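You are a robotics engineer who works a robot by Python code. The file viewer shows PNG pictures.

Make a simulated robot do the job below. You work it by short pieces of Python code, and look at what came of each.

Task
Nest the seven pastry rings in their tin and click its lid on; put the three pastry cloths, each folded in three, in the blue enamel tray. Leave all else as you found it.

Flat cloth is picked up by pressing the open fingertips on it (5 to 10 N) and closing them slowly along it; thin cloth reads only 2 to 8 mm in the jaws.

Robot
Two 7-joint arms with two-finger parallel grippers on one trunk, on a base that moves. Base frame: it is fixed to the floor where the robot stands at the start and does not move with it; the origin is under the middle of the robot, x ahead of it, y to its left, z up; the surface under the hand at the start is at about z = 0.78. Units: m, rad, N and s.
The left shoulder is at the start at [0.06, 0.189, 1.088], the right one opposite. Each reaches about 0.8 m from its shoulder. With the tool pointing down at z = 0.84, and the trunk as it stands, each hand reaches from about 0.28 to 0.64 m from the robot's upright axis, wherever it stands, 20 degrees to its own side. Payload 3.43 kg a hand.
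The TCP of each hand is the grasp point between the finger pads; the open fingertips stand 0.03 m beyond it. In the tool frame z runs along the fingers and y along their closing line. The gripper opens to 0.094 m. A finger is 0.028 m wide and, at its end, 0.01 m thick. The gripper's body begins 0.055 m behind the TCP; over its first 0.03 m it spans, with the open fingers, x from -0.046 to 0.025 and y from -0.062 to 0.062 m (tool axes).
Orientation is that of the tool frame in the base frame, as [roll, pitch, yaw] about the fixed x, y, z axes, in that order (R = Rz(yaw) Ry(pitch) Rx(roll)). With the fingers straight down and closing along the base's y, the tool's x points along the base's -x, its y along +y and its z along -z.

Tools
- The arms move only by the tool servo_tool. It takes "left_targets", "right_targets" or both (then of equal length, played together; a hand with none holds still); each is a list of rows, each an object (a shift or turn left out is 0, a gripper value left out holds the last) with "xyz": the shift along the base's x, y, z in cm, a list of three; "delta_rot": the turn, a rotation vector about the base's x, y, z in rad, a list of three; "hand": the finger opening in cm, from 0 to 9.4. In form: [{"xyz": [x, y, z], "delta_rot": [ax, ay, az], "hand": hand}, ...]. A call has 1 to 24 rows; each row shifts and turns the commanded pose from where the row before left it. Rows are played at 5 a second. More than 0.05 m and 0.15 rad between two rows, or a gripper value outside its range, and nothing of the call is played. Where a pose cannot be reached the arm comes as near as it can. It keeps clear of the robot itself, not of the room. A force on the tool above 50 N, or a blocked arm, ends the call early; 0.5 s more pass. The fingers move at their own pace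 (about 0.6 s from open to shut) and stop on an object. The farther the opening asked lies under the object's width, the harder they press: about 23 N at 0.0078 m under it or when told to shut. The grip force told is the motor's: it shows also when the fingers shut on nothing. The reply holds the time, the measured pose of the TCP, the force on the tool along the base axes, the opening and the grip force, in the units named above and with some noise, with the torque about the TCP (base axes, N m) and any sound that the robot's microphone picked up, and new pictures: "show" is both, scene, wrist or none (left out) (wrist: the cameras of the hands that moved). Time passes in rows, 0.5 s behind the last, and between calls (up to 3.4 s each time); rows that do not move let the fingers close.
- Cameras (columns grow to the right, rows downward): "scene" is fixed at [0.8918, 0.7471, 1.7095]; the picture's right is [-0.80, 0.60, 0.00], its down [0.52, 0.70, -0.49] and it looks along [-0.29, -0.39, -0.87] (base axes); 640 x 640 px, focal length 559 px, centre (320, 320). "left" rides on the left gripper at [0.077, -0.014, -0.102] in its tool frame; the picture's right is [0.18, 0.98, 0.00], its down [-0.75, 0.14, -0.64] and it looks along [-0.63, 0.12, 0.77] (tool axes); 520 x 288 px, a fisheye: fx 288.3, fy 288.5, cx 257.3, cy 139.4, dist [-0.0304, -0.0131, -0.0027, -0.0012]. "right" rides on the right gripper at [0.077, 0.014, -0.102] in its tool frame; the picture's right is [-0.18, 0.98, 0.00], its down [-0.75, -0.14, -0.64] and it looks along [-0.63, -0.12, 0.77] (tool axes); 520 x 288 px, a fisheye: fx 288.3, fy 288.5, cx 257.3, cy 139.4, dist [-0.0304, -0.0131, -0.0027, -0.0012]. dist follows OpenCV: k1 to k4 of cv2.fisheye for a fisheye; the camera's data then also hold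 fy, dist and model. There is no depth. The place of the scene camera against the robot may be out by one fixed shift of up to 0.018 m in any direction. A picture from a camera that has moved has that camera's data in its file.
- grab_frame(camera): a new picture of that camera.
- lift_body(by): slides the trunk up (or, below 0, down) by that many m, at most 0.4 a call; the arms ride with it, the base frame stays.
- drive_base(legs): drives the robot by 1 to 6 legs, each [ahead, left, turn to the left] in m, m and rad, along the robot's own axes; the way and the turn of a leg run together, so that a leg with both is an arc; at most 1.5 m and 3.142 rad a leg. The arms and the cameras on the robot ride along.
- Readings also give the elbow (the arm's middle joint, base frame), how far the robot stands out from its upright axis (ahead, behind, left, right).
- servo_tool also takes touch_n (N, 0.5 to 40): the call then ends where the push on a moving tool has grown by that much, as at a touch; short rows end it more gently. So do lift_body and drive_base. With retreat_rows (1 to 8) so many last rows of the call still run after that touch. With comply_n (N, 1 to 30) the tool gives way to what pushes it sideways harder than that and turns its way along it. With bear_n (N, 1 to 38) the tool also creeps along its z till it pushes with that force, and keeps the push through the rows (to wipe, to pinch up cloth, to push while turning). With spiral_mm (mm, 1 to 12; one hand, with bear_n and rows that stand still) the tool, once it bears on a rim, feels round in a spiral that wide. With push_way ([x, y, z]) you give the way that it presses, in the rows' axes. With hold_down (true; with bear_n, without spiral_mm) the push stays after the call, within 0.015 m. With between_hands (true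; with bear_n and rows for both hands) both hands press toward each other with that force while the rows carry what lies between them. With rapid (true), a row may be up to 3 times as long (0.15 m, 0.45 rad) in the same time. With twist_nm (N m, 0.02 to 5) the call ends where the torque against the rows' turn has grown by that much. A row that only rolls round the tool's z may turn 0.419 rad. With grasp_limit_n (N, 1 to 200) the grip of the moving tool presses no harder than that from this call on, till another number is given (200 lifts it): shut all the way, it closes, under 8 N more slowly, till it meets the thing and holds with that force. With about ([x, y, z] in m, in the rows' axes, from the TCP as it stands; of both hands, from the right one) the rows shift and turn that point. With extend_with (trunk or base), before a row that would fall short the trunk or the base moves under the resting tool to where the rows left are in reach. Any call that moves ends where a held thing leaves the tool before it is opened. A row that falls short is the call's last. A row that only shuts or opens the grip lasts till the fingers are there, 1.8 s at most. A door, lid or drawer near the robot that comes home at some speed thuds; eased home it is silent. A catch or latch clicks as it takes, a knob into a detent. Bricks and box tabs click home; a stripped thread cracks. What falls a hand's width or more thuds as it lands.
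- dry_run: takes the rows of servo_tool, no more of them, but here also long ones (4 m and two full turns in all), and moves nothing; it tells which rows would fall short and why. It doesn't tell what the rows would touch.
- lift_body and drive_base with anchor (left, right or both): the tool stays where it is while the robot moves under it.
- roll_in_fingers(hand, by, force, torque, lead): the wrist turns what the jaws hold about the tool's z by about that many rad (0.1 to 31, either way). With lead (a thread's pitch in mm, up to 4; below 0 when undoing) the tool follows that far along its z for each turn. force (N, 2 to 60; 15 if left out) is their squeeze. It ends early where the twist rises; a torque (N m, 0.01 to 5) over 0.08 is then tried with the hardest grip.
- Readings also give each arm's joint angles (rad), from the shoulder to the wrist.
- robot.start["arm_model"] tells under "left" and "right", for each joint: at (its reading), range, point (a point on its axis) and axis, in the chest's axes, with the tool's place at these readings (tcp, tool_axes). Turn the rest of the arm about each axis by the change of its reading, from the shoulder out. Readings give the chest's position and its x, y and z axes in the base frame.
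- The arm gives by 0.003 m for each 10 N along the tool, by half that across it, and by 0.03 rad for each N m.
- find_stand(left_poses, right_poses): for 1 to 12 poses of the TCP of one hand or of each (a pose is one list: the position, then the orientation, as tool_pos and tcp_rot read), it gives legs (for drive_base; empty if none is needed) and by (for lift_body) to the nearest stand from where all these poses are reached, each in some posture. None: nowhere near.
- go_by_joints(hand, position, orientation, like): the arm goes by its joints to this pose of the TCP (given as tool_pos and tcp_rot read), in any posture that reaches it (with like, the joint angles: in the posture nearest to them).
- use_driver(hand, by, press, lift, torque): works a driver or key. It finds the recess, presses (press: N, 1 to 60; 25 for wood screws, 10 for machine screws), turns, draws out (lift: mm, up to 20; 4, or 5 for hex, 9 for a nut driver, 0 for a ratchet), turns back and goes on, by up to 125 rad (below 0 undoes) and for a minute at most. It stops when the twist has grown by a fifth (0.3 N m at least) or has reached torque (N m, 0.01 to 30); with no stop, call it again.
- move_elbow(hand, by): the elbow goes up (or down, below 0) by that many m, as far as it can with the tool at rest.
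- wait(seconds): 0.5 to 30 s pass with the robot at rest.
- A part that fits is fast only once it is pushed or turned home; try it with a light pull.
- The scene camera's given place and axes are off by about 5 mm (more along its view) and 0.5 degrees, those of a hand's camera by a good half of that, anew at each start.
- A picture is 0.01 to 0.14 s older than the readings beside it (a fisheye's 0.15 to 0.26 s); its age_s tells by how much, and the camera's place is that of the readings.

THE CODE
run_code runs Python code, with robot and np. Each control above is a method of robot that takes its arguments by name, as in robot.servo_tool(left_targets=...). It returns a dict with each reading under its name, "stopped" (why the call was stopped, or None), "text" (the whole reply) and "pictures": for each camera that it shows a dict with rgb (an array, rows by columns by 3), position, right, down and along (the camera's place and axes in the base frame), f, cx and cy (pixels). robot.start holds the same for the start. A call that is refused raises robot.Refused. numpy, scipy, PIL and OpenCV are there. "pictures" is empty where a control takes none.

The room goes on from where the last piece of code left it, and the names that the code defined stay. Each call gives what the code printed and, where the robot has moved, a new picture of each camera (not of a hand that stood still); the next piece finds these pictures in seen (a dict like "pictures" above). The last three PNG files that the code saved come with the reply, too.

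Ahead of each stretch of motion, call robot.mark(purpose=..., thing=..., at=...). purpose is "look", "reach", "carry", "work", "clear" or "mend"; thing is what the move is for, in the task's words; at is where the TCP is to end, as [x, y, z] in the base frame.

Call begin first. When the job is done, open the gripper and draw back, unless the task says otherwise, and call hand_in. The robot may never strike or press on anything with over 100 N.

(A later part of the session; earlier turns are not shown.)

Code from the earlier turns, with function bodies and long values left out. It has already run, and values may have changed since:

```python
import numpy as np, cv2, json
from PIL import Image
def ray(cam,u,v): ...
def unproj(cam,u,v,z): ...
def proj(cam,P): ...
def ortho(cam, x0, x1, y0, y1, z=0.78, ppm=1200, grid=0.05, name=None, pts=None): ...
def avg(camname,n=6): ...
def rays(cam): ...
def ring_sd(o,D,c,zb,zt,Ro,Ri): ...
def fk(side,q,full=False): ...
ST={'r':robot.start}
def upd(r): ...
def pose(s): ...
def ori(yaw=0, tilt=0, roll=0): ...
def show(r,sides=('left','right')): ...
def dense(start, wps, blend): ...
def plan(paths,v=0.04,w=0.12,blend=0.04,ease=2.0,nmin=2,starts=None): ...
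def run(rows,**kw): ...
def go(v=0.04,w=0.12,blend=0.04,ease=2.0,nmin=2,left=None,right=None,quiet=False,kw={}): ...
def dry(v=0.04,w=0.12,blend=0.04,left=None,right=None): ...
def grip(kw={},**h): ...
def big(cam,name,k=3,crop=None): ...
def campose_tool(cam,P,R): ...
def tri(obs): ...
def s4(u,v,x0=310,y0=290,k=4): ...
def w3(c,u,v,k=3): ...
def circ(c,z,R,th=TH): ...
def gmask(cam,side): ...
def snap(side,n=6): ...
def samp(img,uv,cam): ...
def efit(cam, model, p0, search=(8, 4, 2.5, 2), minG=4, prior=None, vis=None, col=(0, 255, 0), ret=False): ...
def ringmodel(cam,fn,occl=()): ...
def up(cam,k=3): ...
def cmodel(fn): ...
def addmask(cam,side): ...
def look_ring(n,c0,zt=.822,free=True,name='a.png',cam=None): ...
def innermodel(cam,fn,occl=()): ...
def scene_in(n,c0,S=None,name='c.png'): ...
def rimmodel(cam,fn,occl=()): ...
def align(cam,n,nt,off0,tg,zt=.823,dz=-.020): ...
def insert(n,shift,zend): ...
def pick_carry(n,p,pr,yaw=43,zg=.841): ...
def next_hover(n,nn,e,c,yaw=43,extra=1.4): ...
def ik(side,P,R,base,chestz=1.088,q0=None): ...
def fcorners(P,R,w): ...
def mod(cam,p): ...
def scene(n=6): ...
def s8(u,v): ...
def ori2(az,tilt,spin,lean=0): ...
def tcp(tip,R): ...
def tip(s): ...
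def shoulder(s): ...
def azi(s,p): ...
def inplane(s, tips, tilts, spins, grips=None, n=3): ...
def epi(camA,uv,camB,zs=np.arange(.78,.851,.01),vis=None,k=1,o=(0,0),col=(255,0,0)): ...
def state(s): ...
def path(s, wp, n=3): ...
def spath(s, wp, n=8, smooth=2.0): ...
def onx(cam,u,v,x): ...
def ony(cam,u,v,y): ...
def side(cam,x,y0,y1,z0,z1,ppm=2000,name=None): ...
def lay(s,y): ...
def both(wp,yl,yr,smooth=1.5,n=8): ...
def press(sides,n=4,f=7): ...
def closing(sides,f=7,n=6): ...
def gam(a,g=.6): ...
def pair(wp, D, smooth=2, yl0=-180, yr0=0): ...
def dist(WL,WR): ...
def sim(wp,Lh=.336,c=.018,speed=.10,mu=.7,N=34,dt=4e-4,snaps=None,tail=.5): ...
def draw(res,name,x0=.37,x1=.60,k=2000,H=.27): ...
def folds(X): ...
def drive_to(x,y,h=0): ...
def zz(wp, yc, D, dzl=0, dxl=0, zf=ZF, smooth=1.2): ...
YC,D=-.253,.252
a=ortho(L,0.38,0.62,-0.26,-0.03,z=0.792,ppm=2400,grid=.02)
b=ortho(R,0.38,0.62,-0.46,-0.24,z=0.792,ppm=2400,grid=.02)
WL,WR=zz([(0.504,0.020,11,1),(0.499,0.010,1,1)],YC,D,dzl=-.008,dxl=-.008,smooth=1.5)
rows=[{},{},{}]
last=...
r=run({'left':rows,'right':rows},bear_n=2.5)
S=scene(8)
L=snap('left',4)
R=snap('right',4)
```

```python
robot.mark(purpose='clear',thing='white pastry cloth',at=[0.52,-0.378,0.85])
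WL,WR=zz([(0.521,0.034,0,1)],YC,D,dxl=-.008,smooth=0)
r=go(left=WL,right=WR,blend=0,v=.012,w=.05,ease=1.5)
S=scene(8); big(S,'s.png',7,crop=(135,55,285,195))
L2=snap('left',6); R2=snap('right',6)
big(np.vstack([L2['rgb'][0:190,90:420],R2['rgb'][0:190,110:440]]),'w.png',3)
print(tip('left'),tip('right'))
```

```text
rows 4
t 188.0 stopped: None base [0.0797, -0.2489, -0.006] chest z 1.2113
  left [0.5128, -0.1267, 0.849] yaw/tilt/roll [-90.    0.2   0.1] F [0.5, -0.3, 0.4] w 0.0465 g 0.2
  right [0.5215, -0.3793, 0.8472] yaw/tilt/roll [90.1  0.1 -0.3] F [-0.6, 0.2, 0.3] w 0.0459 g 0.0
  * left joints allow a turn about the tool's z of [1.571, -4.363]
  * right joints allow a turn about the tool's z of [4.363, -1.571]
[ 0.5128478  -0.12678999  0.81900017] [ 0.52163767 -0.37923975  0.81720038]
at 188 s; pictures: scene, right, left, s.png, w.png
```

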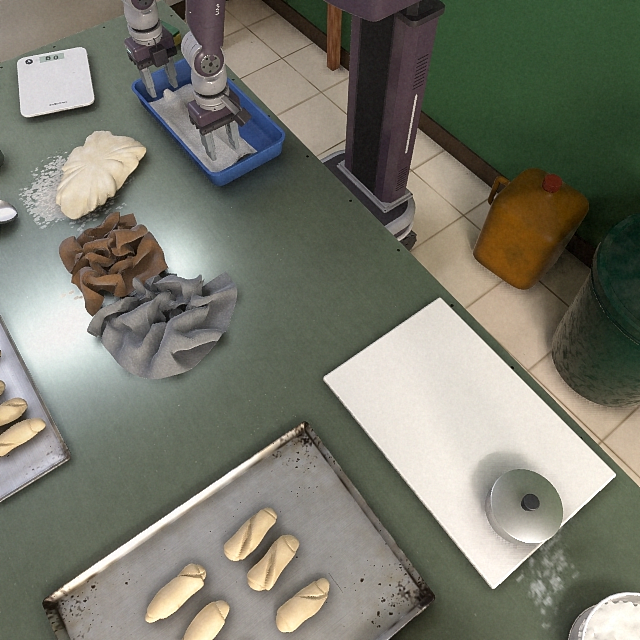

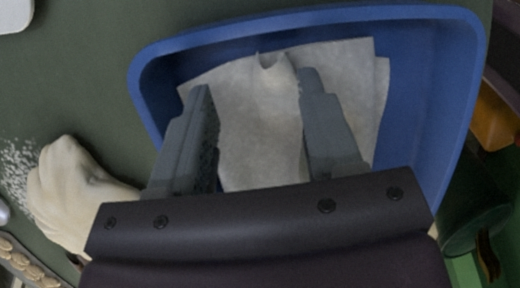

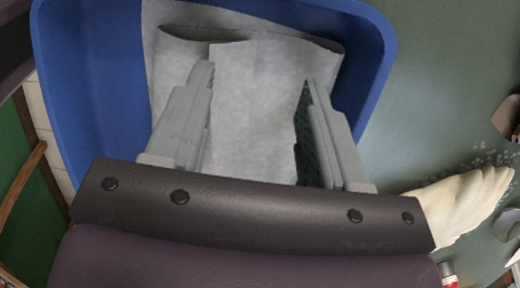

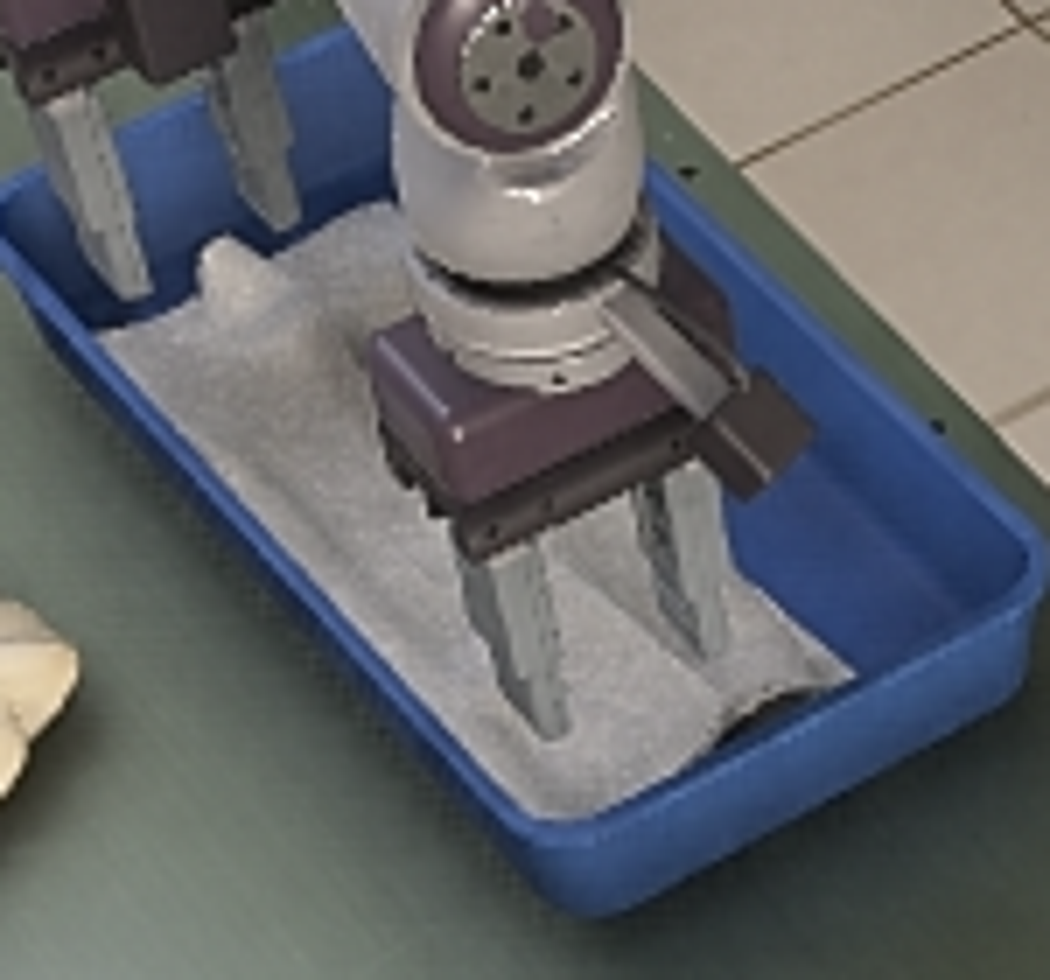

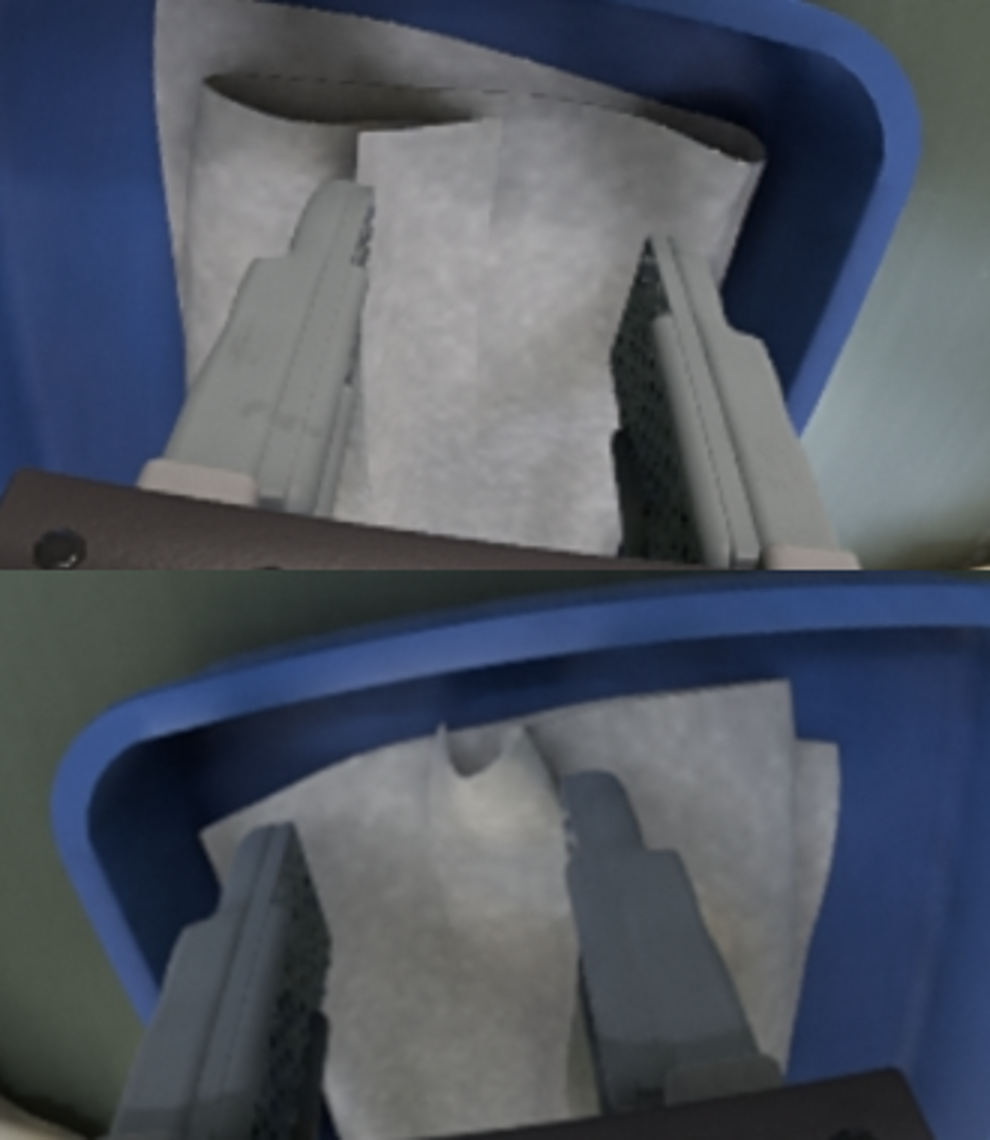

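```python
print('L corner',tri([(L,527/3+90,175/3),(L2,502/3+90,117/3)]))
print('R corner',tri([(R,413/3+110,(783-570)/3),(R2,443/3+110,(724-570)/3)]))
print('R apex',tri([(R,465/3+110,(821-570)/3),(R2,465/3+110,(776-570)/3)]))
def enh(a,lo,hi): return np.clip((a.astype(float)-lo)*255/(hi-lo),0,255).astype(np.uint8)
Le=dict(L2); Le['rgb']=enh(L2['rgb'],70,175); Re=dict(R2); Re['rgb']=enh(R2['rgb'],60,160)
a=ortho(Le,0.42,0.58,-0.22,-0.08,z=0.792,ppm=4200,grid=.02); b=ortho(Re,0.42,0.58,-0.42,-0.28,z=0.794,ppm=4200,grid=.02)
Image.fromarray(np.hstack([a,b])).save('o.png')
Le=dict(L); Le['rgb']=enh(L['rgb'],70,175); Re=dict(R); Re['rgb']=enh(R['rgb'],60,160)
a=ortho(Le,0.42,0.58,-0.22,-0.08,z=0.792,ppm=4200,grid=.02); b=ortho(Re,0.42,0.58,-0.42,-0.28,z=0.794,ppm=4200,grid=.02)
Image.fromarray(np.hstack([a,b])).save('o2.png')
```

```text
L corner (array([ 0.5096774 , -0.09673553,  0.81429931]), [1.9, 1.9])
R corner (array([ 0.51696685, -0.40511468,  0.81882009]), [1.6, 1.6])
R apex (array([ 0.51902538, -0.35627801,  0.7403899 ]), [0.1, 0.1])
at 188 s; pictures: o.png, o2.png
```

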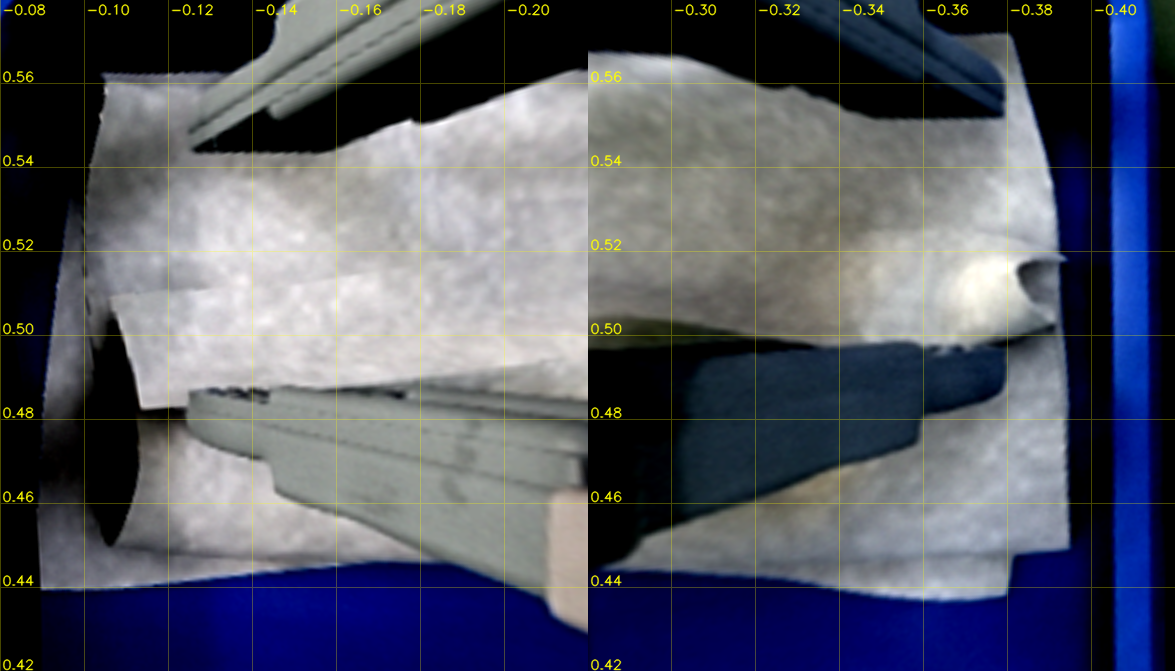

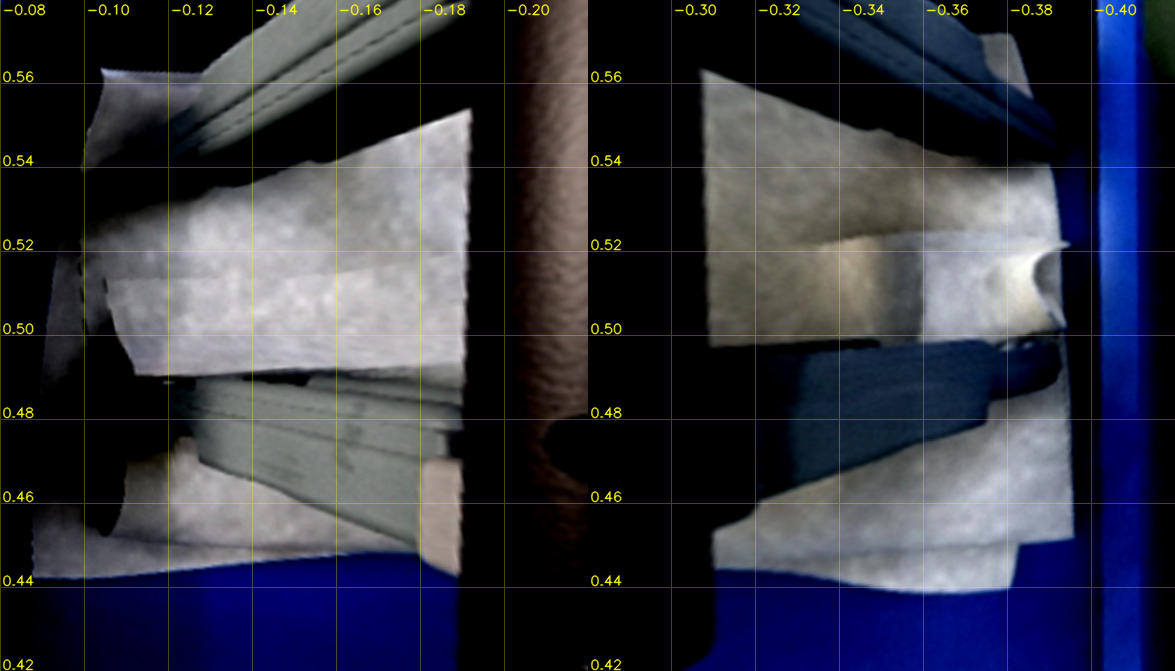

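```python
robot.mark(purpose='mend',thing='white pastry cloth: draw the pleat out of its top layer',at=[0.498,-0.358,0.82])
WL=spath('left',[([0.489,-0.135,0.814],3,-90,2.1),([0.4865,-0.136,0.793],4,-90,2.1)],smooth=1.5)
WR=spath('right',[([0.501,-0.360,0.814],3,90,2.1),([0.499,-0.358,0.794],4,90,2.1)],smooth=1.5)
r=go(left=WL,right=WR,blend=0,v=.010,w=.05,ease=1.5)
r=press(('left','right'),n=7,f=4)
print(r['left_torque'],r['right_torque'],tip('left'),tip('right'))
L=snap('left',4); R=snap('right',4)
big(np.vstack([L['rgb'][0:190,90:420],R['rgb'][0:190,110:440]]),'w.png',3)
```

```text
rows 7
t 190.1 stopped: None base [0.0797, -0.2489, -0.006] chest z 1.2113
  left [0.4849, -0.1353, 0.8228] yaw/tilt/roll [-89.9   0.9   3.8] F [0.4, -0.2, 0.2] w 0.0223 g 0.1
  right [0.4961, -0.3584, 0.824] yaw/tilt/roll [89.8  0.8 -3.6] F [-0.3, 0.4, 0.3] w 0.0208 g 0.0
  * left joints allow a turn about the tool's z of [4.363, -6.283]
  * right joints allow a turn about the tool's z of [6.283, -4.363]
t 191.8 stopped: None base [0.0796, -0.2489, -0.006] chest z 1.2114
  left [0.4858, -0.1355, 0.8171] yaw/tilt/roll [-89.9   0.8   3.7] F [-0.6, -0.5, 3.8] w 0.0192 g 0.1
  right [0.4963, -0.3581, 0.8198] yaw/tilt/roll [89.8  0.8 -3.5] F [-0.7, -0.3, 3.1] w 0.0208 g 0.0
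  * left_mean force [0.22, -0.25, 0.96]
  * right_mean force [-0.23, 0.38, 1.53]
  * left joints allow a turn about the tool's z of [4.363, -6.283]
  * right joints allow a turn about the tool's z of [6.283, -4.363]
[0.08, 0.11, 0.02] [-0.07, -0.03, 0.02] [ 0.48773735 -0.13591484  0.7871655 ] [ 0.49814794 -0.35768673  0.78985982]
at 192 s; pictures: scene, right, left, w.png
```

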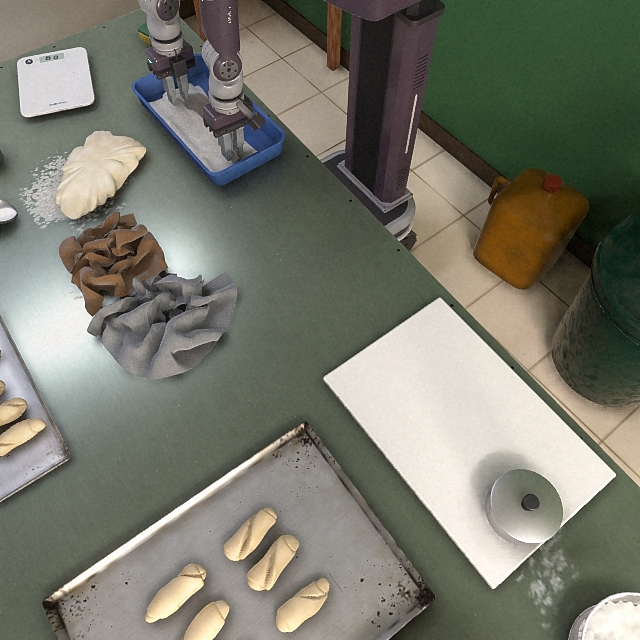

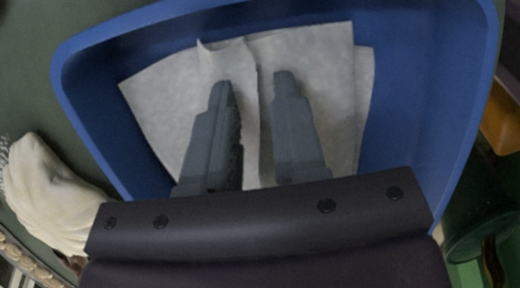

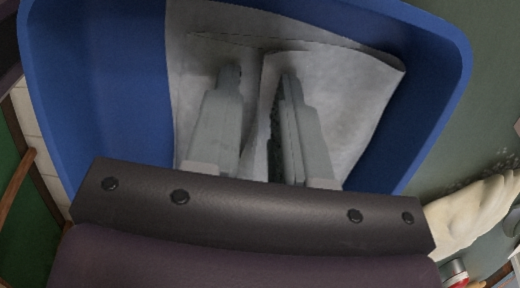

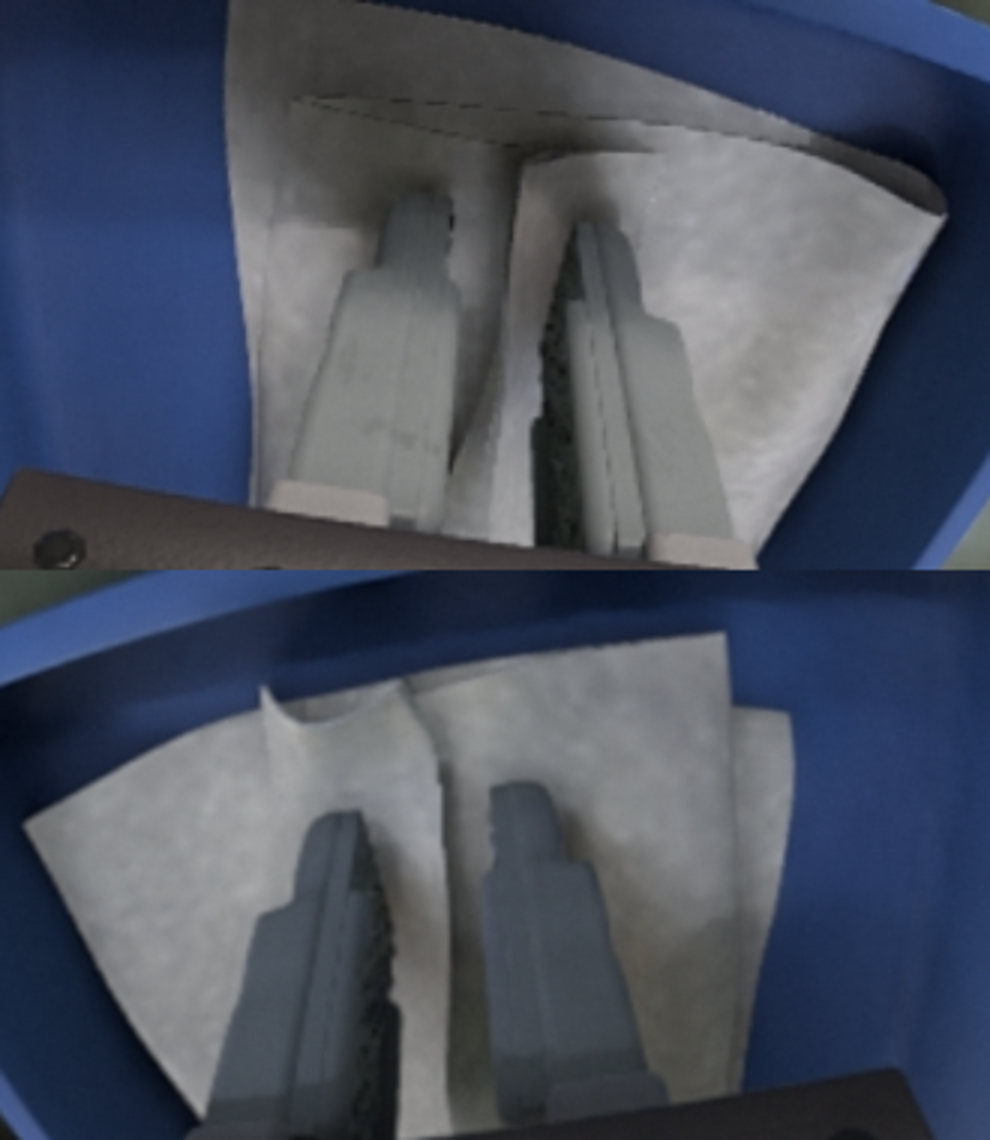

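```python
def rowr(dx,th,h=None):
    d={'xyz':[round(dx+3*th,3),0,0],'delta_rot':[0,round(th,4),0]}
    if h is not None: d['hand']=round(h,2)
    return d
rl=[rowr(0,.035),{},{}]+[rowr(.2,.008,2.0+.4*(i+1)) for i in range(4)]
rr=[rowr(0,.010),{},{}]+[rowr(.2,.013,2.1+.4*(i+1)) for i in range(4)]
r=run({'left':rl,'right':rr},bear_n=4); show(r,('left','right'))
print(r['left_torque'],r['right_torque'],tip('left'),tip('right'))
Lp,Rp=L,R
L=snap('left',4); R=snap('right',4)
big(np.vstack([L['rgb'][0:190,90:420],R['rgb'][0:190,110:440]]),'w.png',3)
def oo(L,R,name,z=.789):
    Le=dict(L); Le['rgb']=enh(L['rgb'],60,185); Re=dict(R); Re['rgb']=enh(R['rgb'],50,170)
    a=ortho(Le,0.42,0.59,-0.20,-0.08,z=z,ppm=4200,grid=.02); b=ortho(Re,0.42,0.59,-0.42,-0.30,z=z+.003,ppm=4200,grid=.02)
    Image.fromarray(np.hstack([a,b])).save(name)
oo(Lp,Rp,'o.png'); oo(L,R,'o2.png')
```

```text
t 193.2 stopped: None base [0.0797, -0.2489, -0.006] chest z 1.2114
  left [0.4879, -0.135, 0.8166] yaw/tilt/roll [-89.9   1.    1.2] F [-0.6, -0.6, 4.2] w 0.0239 g 0.1
  right [0.4978, -0.358, 0.8193] yaw/tilt/roll [89.7  0.6 -2.5] F [-0.3, 0.2, 5.9] w 0.0251 g 0.0
  * right hand out of reach, approached as far as the arm can row 4 (row 4: the arm can't take that pose from this posture; short by 0.001 m and 0.0 rad)
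  * left joints allow a turn about the tool's z of [1.571, -5.934]
  * right joints allow a turn about the tool's z of [4.363, -4.363]
[0.05, 0.04, 0.0] [-0.07, 0.11, 0.0] [ 0.48851839 -0.13553911  0.78661122] [ 0.49910906 -0.35767713  0.78933031]
at 193 s; pictures: scene, right, left, w.png, o.png, o2.png
```

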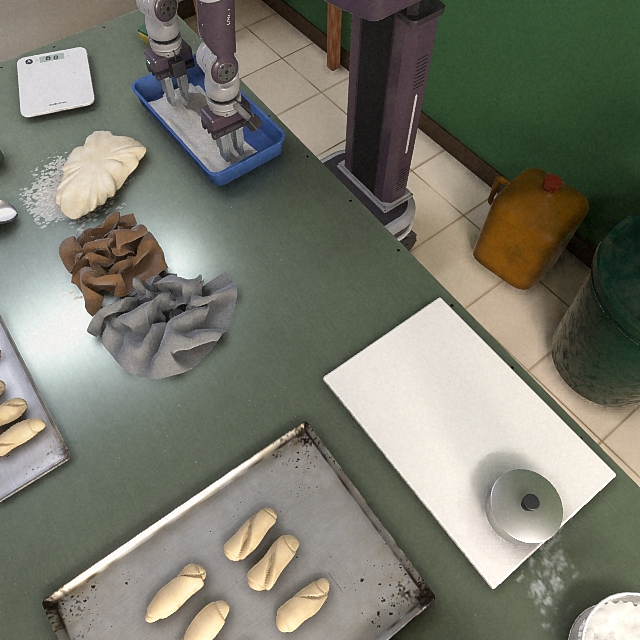

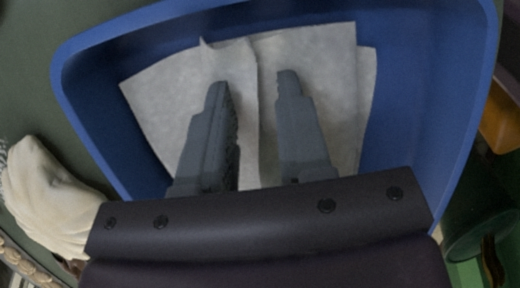

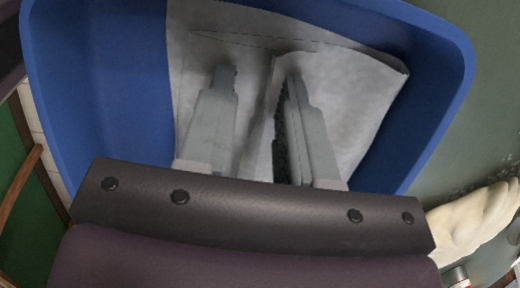

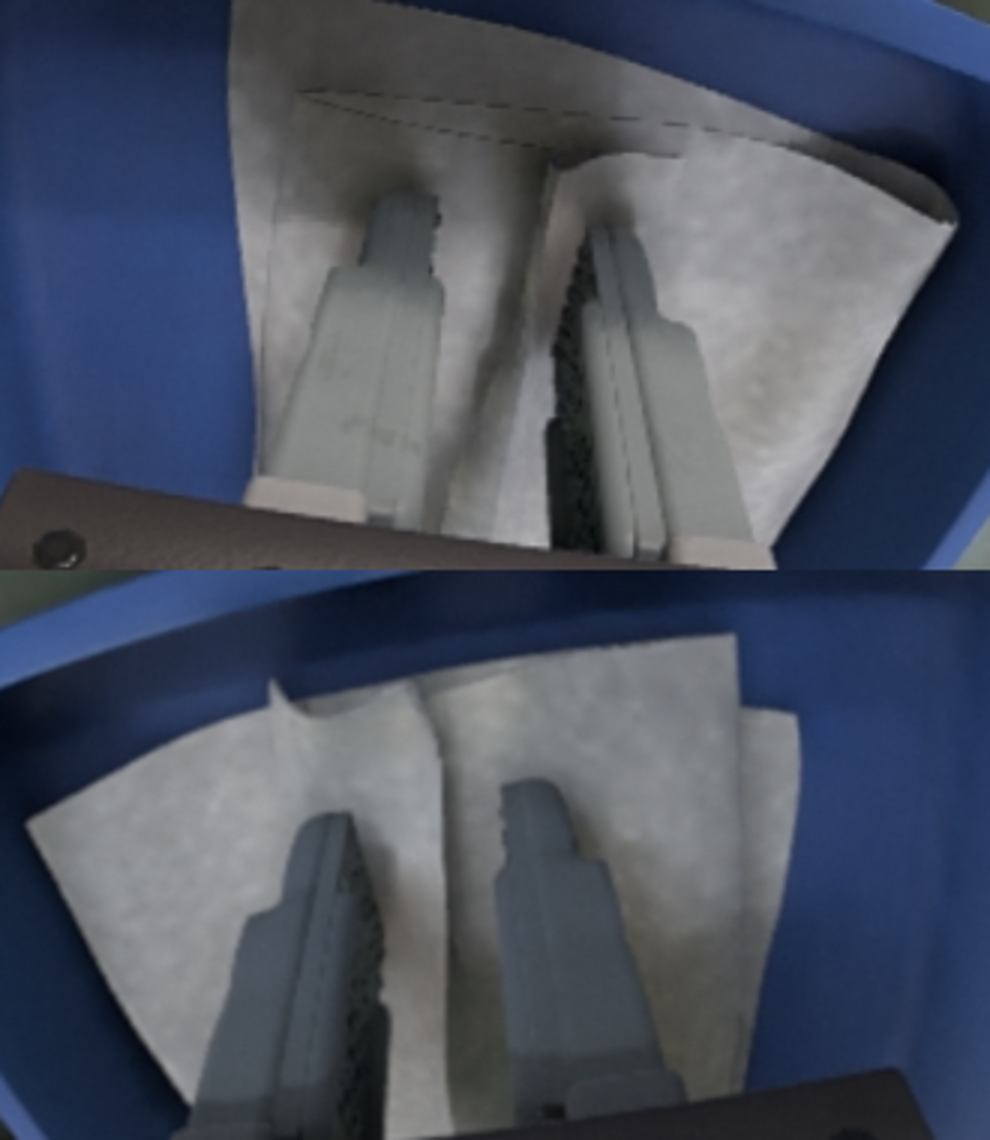

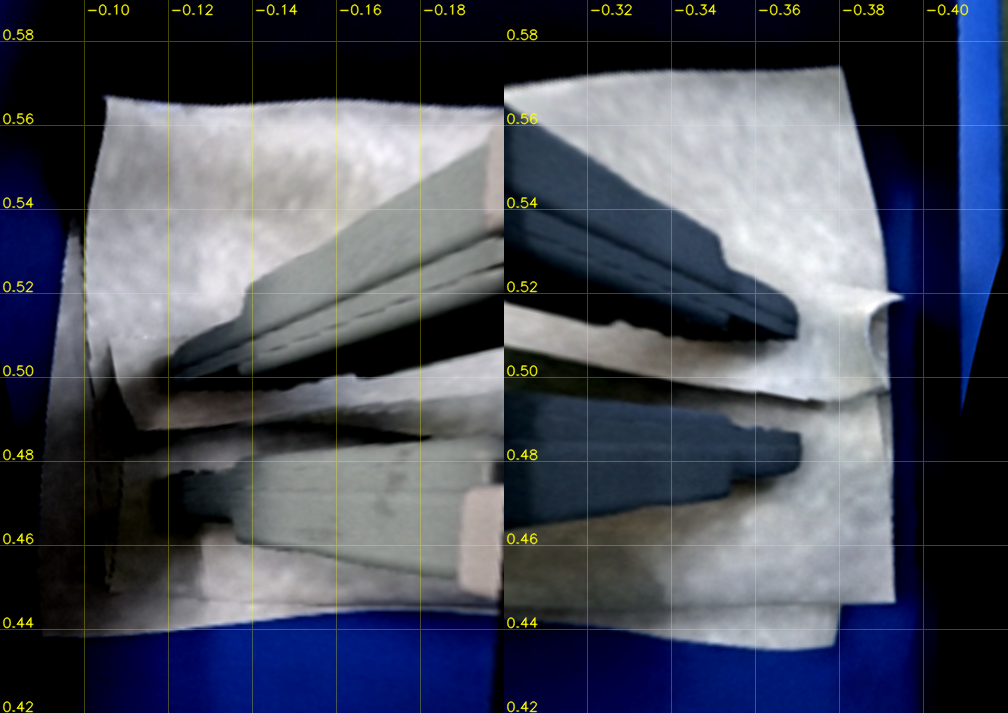

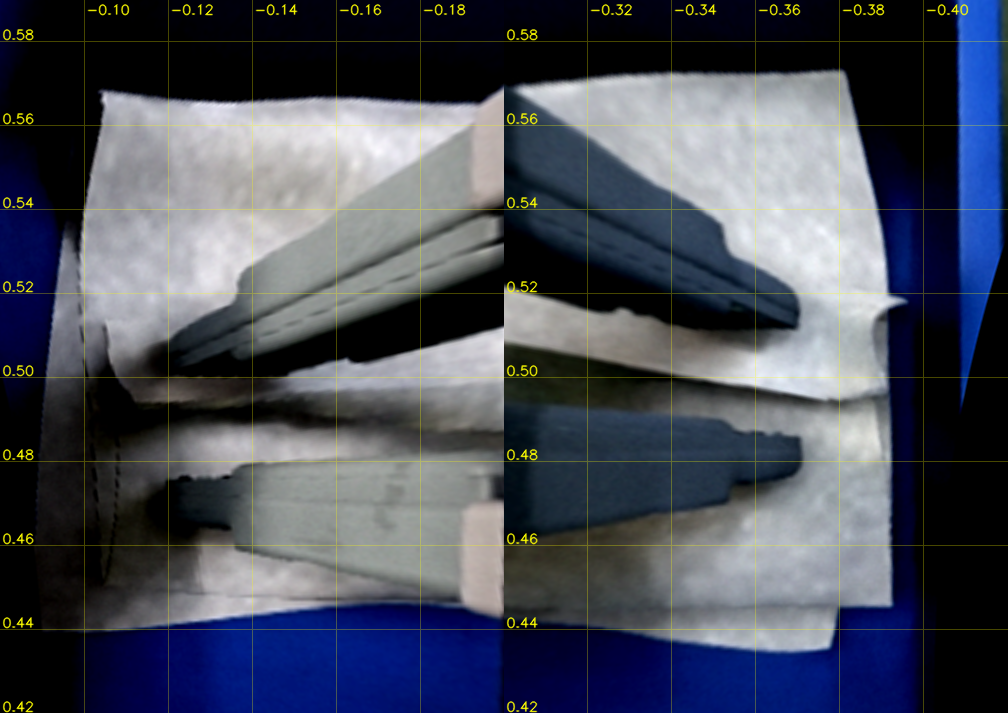

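```python
print(ST['r']['text'])
am=robot.start['arm_model']['right']
print([j['range'] for j in (am['joints'] if isinstance(am,dict) and 'joints' in am else am)] if True else 0)
rl=[rowr(0,.004),{},{}]+[rowr(.2,.004,2.4+.4*(i+1)) for i in range(4)]
rr=[rowr(0,.03),{},{}]+[rowr(.2,.004,2.5+.4*(i+1)) for i in range(4)]
print(robot.dry_run(left_targets=rl,right_targets=rr)['text'])
```

```text
clock: 193.2
left_tool_pos: [0.4879, -0.135, 0.8166]
left_tcp_rot: [3.121, 0.018, 1.572]
left_ft_force: [-0.6, -0.6, 4.2]
left_torque: [0.05, 0.04, 0.0]
left_width: 0.0239
left_grasp_force: 0.1
left_joint angles: [-0.209, 0.901, 0.602, 1.517, 0.12, 0.098, -1.478]
left_elbow: [0.4171, -0.1182, 1.287]
right_tool_pos: [0.4978, -0.358, 0.8193]
right_tcp_rot: [-3.098, 0.011, -1.576]
right_ft_force: [-0.3, 0.2, 5.9]
right_torque: [-0.07, 0.11, 0.0]
right_width: 0.0251
right_grasp_force: 0.0
right_joint angles: [-0.213, 1.134, 0.136, 1.806, 0.016, 0.019, -1.368]
right_elbow: [0.4359, -0.3708, 1.2929]
right hand out of reach, approached as far as the arm can: row 4 (row 4: the arm can't take that pose from this posture; short by 0.001 m and 0.0 rad)
left joints allow a turn about the tool's z of: [1.571, -5.934]
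right joints allow a turn about the tool's z of: [4.363, -4.363]
trunk travel left (down, up): [-0.784, 0.206]
robot x, y, heading: [0.0797, -0.2489, -0.006]
stands out: [0.46, 0.24, 0.27, 0.27]
chest position: [0.0792, -0.2467, 1.2114]
chest axes: [[1.0, -0.0009, -0.0014], [0.0009, 1.0, -0.0001], [0.0014, 0.0001, 1.0]]
Traceback (most recent call last):
  File "code81", line 4, in <module>
    print([j['range'] for j in (am['joints'] if isinstance(am,dict) and 'joints' in am else am)] if True else 0)
           ~^^^^^^^^^
TypeError: string indices must be integers, not 'str'
at 193 s; pictures: none, as the robot has not moved
```

```python
rl=[rowr(0,.004),{},{}]+[rowr(.2,.004,2.4+.4*(i+1)) for i in range(4)]
rr=[rowr(0,.03),{},{}]+[rowr(.2,.004,2.5+.4*(i+1)) for i in range(4)]
print(robot.dry_run(left_targets=rl,right_targets=rr)['text'])
print(str(am)[:1500])
```

```text
every row is in reach
{'at': [-0.64856, 0.2515, 0.29496, 1.85703, 0.01274, 0.7374, 0.64071], 'range': [[-2.25147, 2.25147], [-0.31416, 2.70526], [-0.45379, 1.65806], [0.03491, 2.56563], [-2.86234, 2.86234], [-2.00713, 0.95993], [-3.00197, 3.00197]], 'point': [[0.0594, -0.1904, -0.0999], [0.0593, -0.1905, 0.0001], [0.0907, -0.1669, 0.154], [0.18, -0.0994, 0.2718], [0.2469, -0.0486, 0.2312], [0.3456, 0.0264, 0.0953], [0.3453, 0.027, 0.0253]], 'axis': [[0.0006, 0.0016, -1.0], [-0.6041, 0.7969, 0.0009], [-0.6041, 0.7969, 0.0009], [-0.6041, 0.7969, 0.0009], [0.5368, 0.4076, -0.7387], [-0.5965, 0.8025, 0.0094], [-0.0039, 0.0088, -1.0]], 'slides': [False, False, False, False, False, False, False], 'tcp': [0.3448, 0.0282, -0.1097], 'tool_axes': [[-1.0, 0.0016, 0.0039], [0.0016, 1.0, 0.0088], [-0.0039, 0.0088, -1.0]]}
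at 193 s; pictures: scene
```

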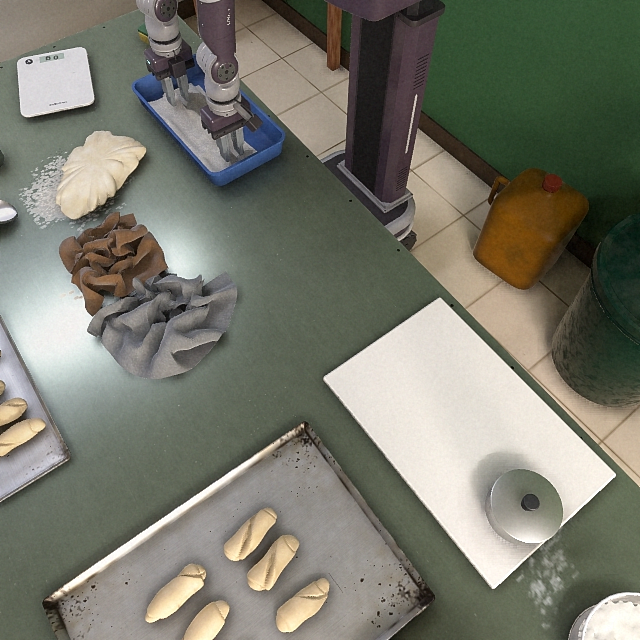

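```python
def rowp(s,dx,th,h=None):
    az=np.radians(azi(s,tip(s))); c,sn=np.cos(az),np.sin(az)
    d={'xyz':[round(float(dx+3*th*c),3),round(float(3*th*sn),3),0],'delta_rot':[round(float(-sn*th),5),round(float(c*th),5),0]}
    if h is not None: d['hand']=round(h,2)
    return d
rl=[rowp('left',0,.004),{},{}]+[rowp('left',.2,.004,2.4+.4*(i+1)) for i in range(4)]
rr=[rowp('right',0,.032),{},{}]+[rowp('right',.2,.003,2.5+.4*(i+1)) for i in range(4)]
print(robot.dry_run(left_targets=rl,right_targets=rr)['text'])
r=run({'left':rl,'right':rr},bear_n=4); show(r,('left','right'))
print(r['left_torque'],r['right_torque'],tip('left'),tip('right'))
Lp,Rp=L,R
L=snap('left',4); R=snap('right',4)
big(np.vstack([L['rgb'][0:190,90:420],R['rgb'][0:190,110:440]]),'w.png',3)
oo(L,R,'o2.png')
```

```text
every row is in reach
t 195.1 stopped: None base [0.0797, -0.2489, -0.006] chest z 1.2113
  left [0.4975, -0.1356, 0.8161] yaw/tilt/roll [-89.9   0.5   0. ] F [-0.2, -0.8, 2.1] w 0.0403 g 0.1
  right [0.5067, -0.3577, 0.8188] yaw/tilt/roll [89.6  0.6  0. ] F [-1.0, 0.2, 3.3] w 0.0406 g 0.0
  * left joints allow a turn about the tool's z of [1.571, -4.538]
  * right joints allow a turn about the tool's z of [4.363, -1.571]
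[0.07, 0.05, 0.0] [-0.15, -0.08, 0.0] [ 0.49751282 -0.13586997  0.78610122] [ 0.50668438 -0.35739988  0.78880151]
at 195 s; pictures: scene, right, left, w.png, o2.png
```

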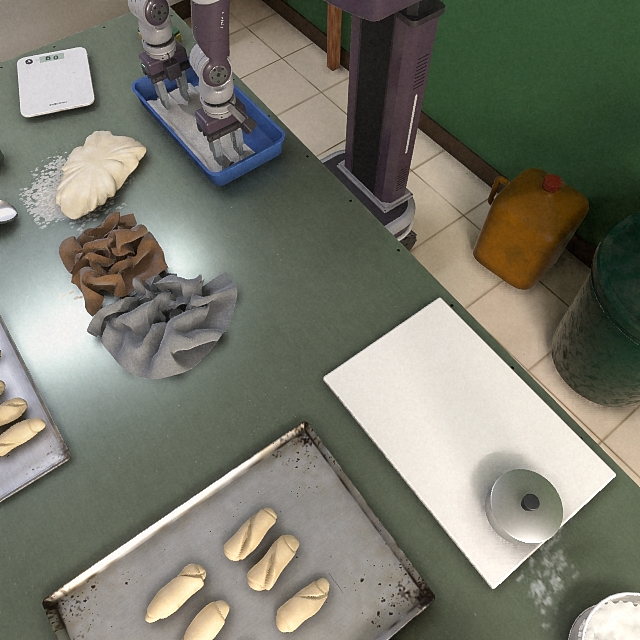

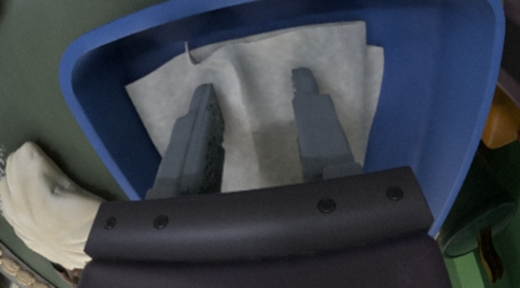

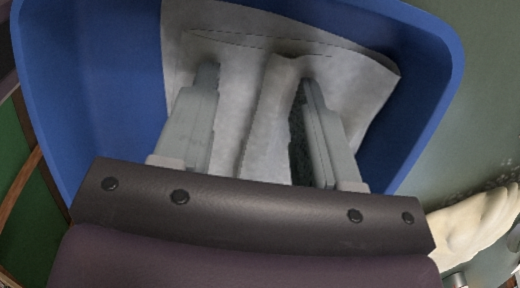

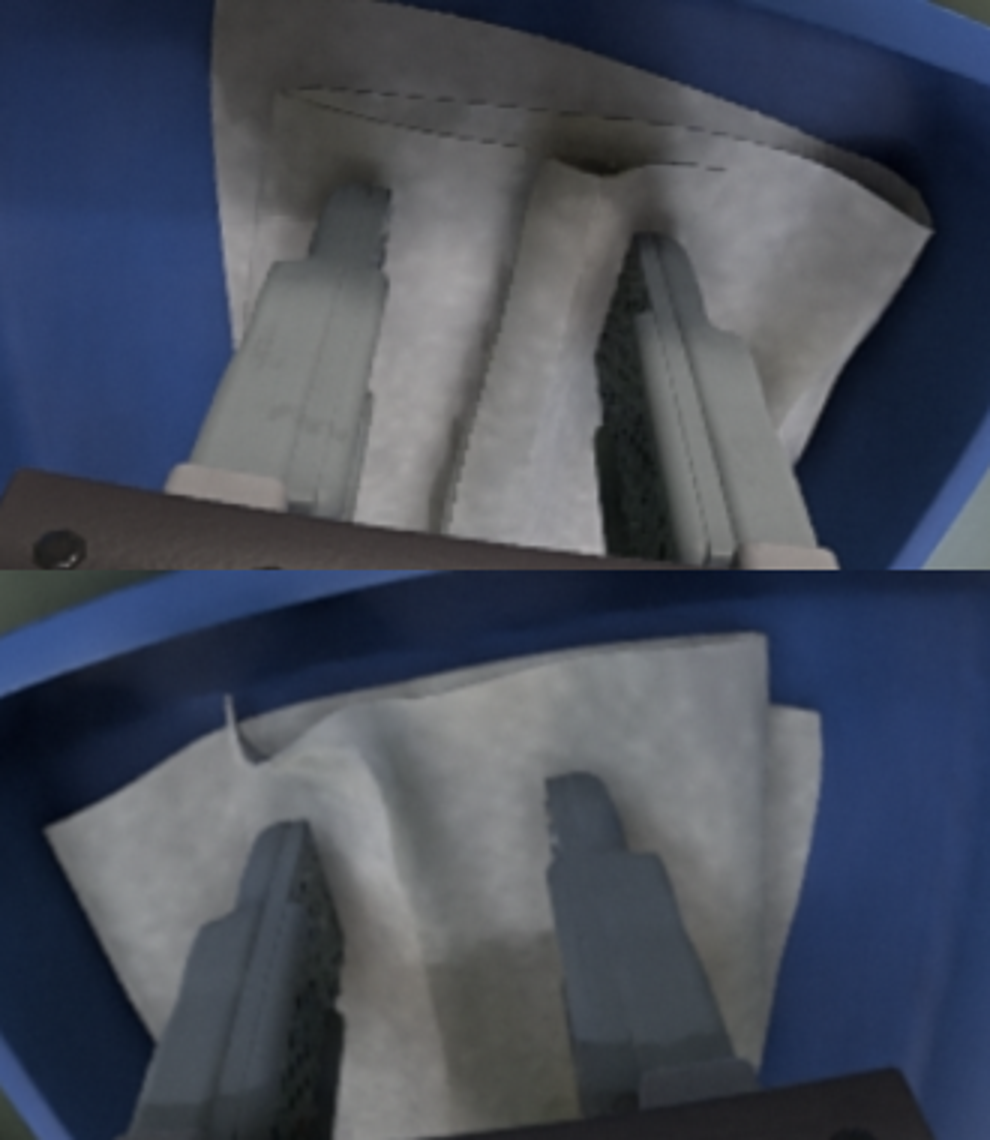

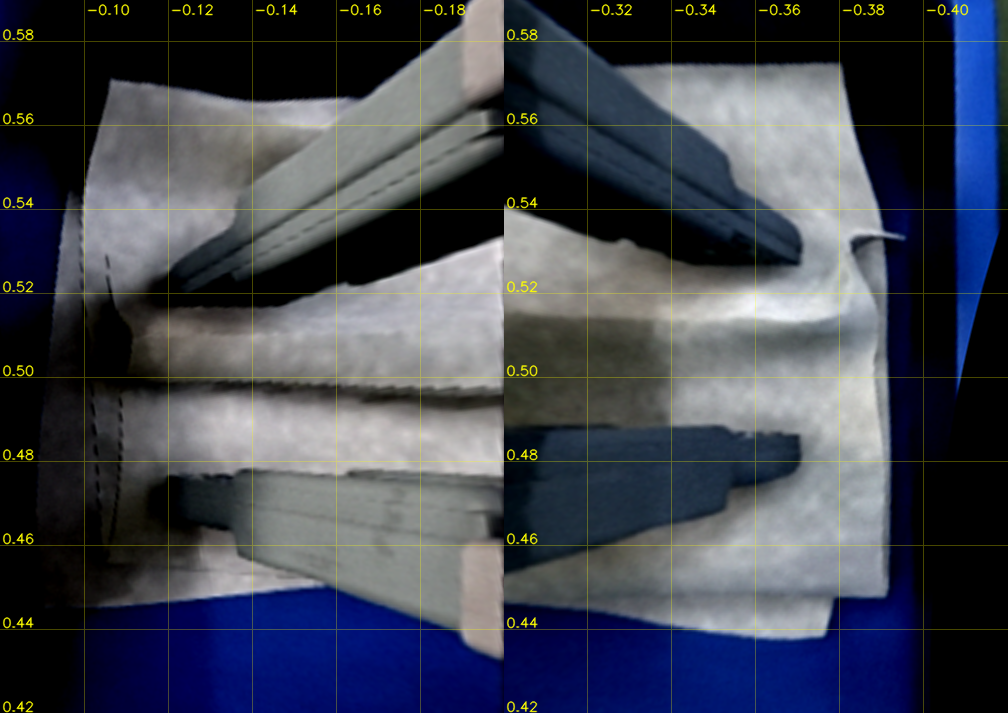

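```python
rl=[{}]+[rowp('left',.15,0,4.0+.4*(i+1)) for i in range(7)]
rr=[{}]+[rowp('right',.16,0,4.1+.4*(i+1)) for i in range(3)]+[{}]*4
r=run({'left':rl,'right':rr},bear_n=4); show(r,('left','right'))
print(r['left_torque'],r['right_torque'],tip('left'),tip('right'))
L=snap('left',4); R=snap('right',4)
big(np.vstack([L['rgb'][0:190,90:420],R['rgb'][0:190,110:440]]),'w.png',3)
oo(L,R,'o2.png')
```

```text
t 197.2 stopped: None base [0.0796, -0.2489, -0.006] chest z 1.2113
  left [0.5074, -0.1357, 0.8157] yaw/tilt/roll [-89.9   0.5   0. ] F [-1.1, 0.1, 3.4] w 0.0673 g 0.1
  right [0.511, -0.3573, 0.8188] yaw/tilt/roll [89.6  0.4  0.1] F [-0.9, 0.4, 3.9] w 0.0524 g 0.0
  * left joints allow a turn about the tool's z of [1.571, -4.363]
  * right joints allow a turn about the tool's z of [4.363, -1.571]
[0.08, 0.05, 0.0] [-0.1, -0.07, 0.0] [ 0.50741282 -0.13596997  0.78570122] [ 0.51095373 -0.35708966  0.78880077]
at 197 s; pictures: scene, right, left, w.png, o2.png
```

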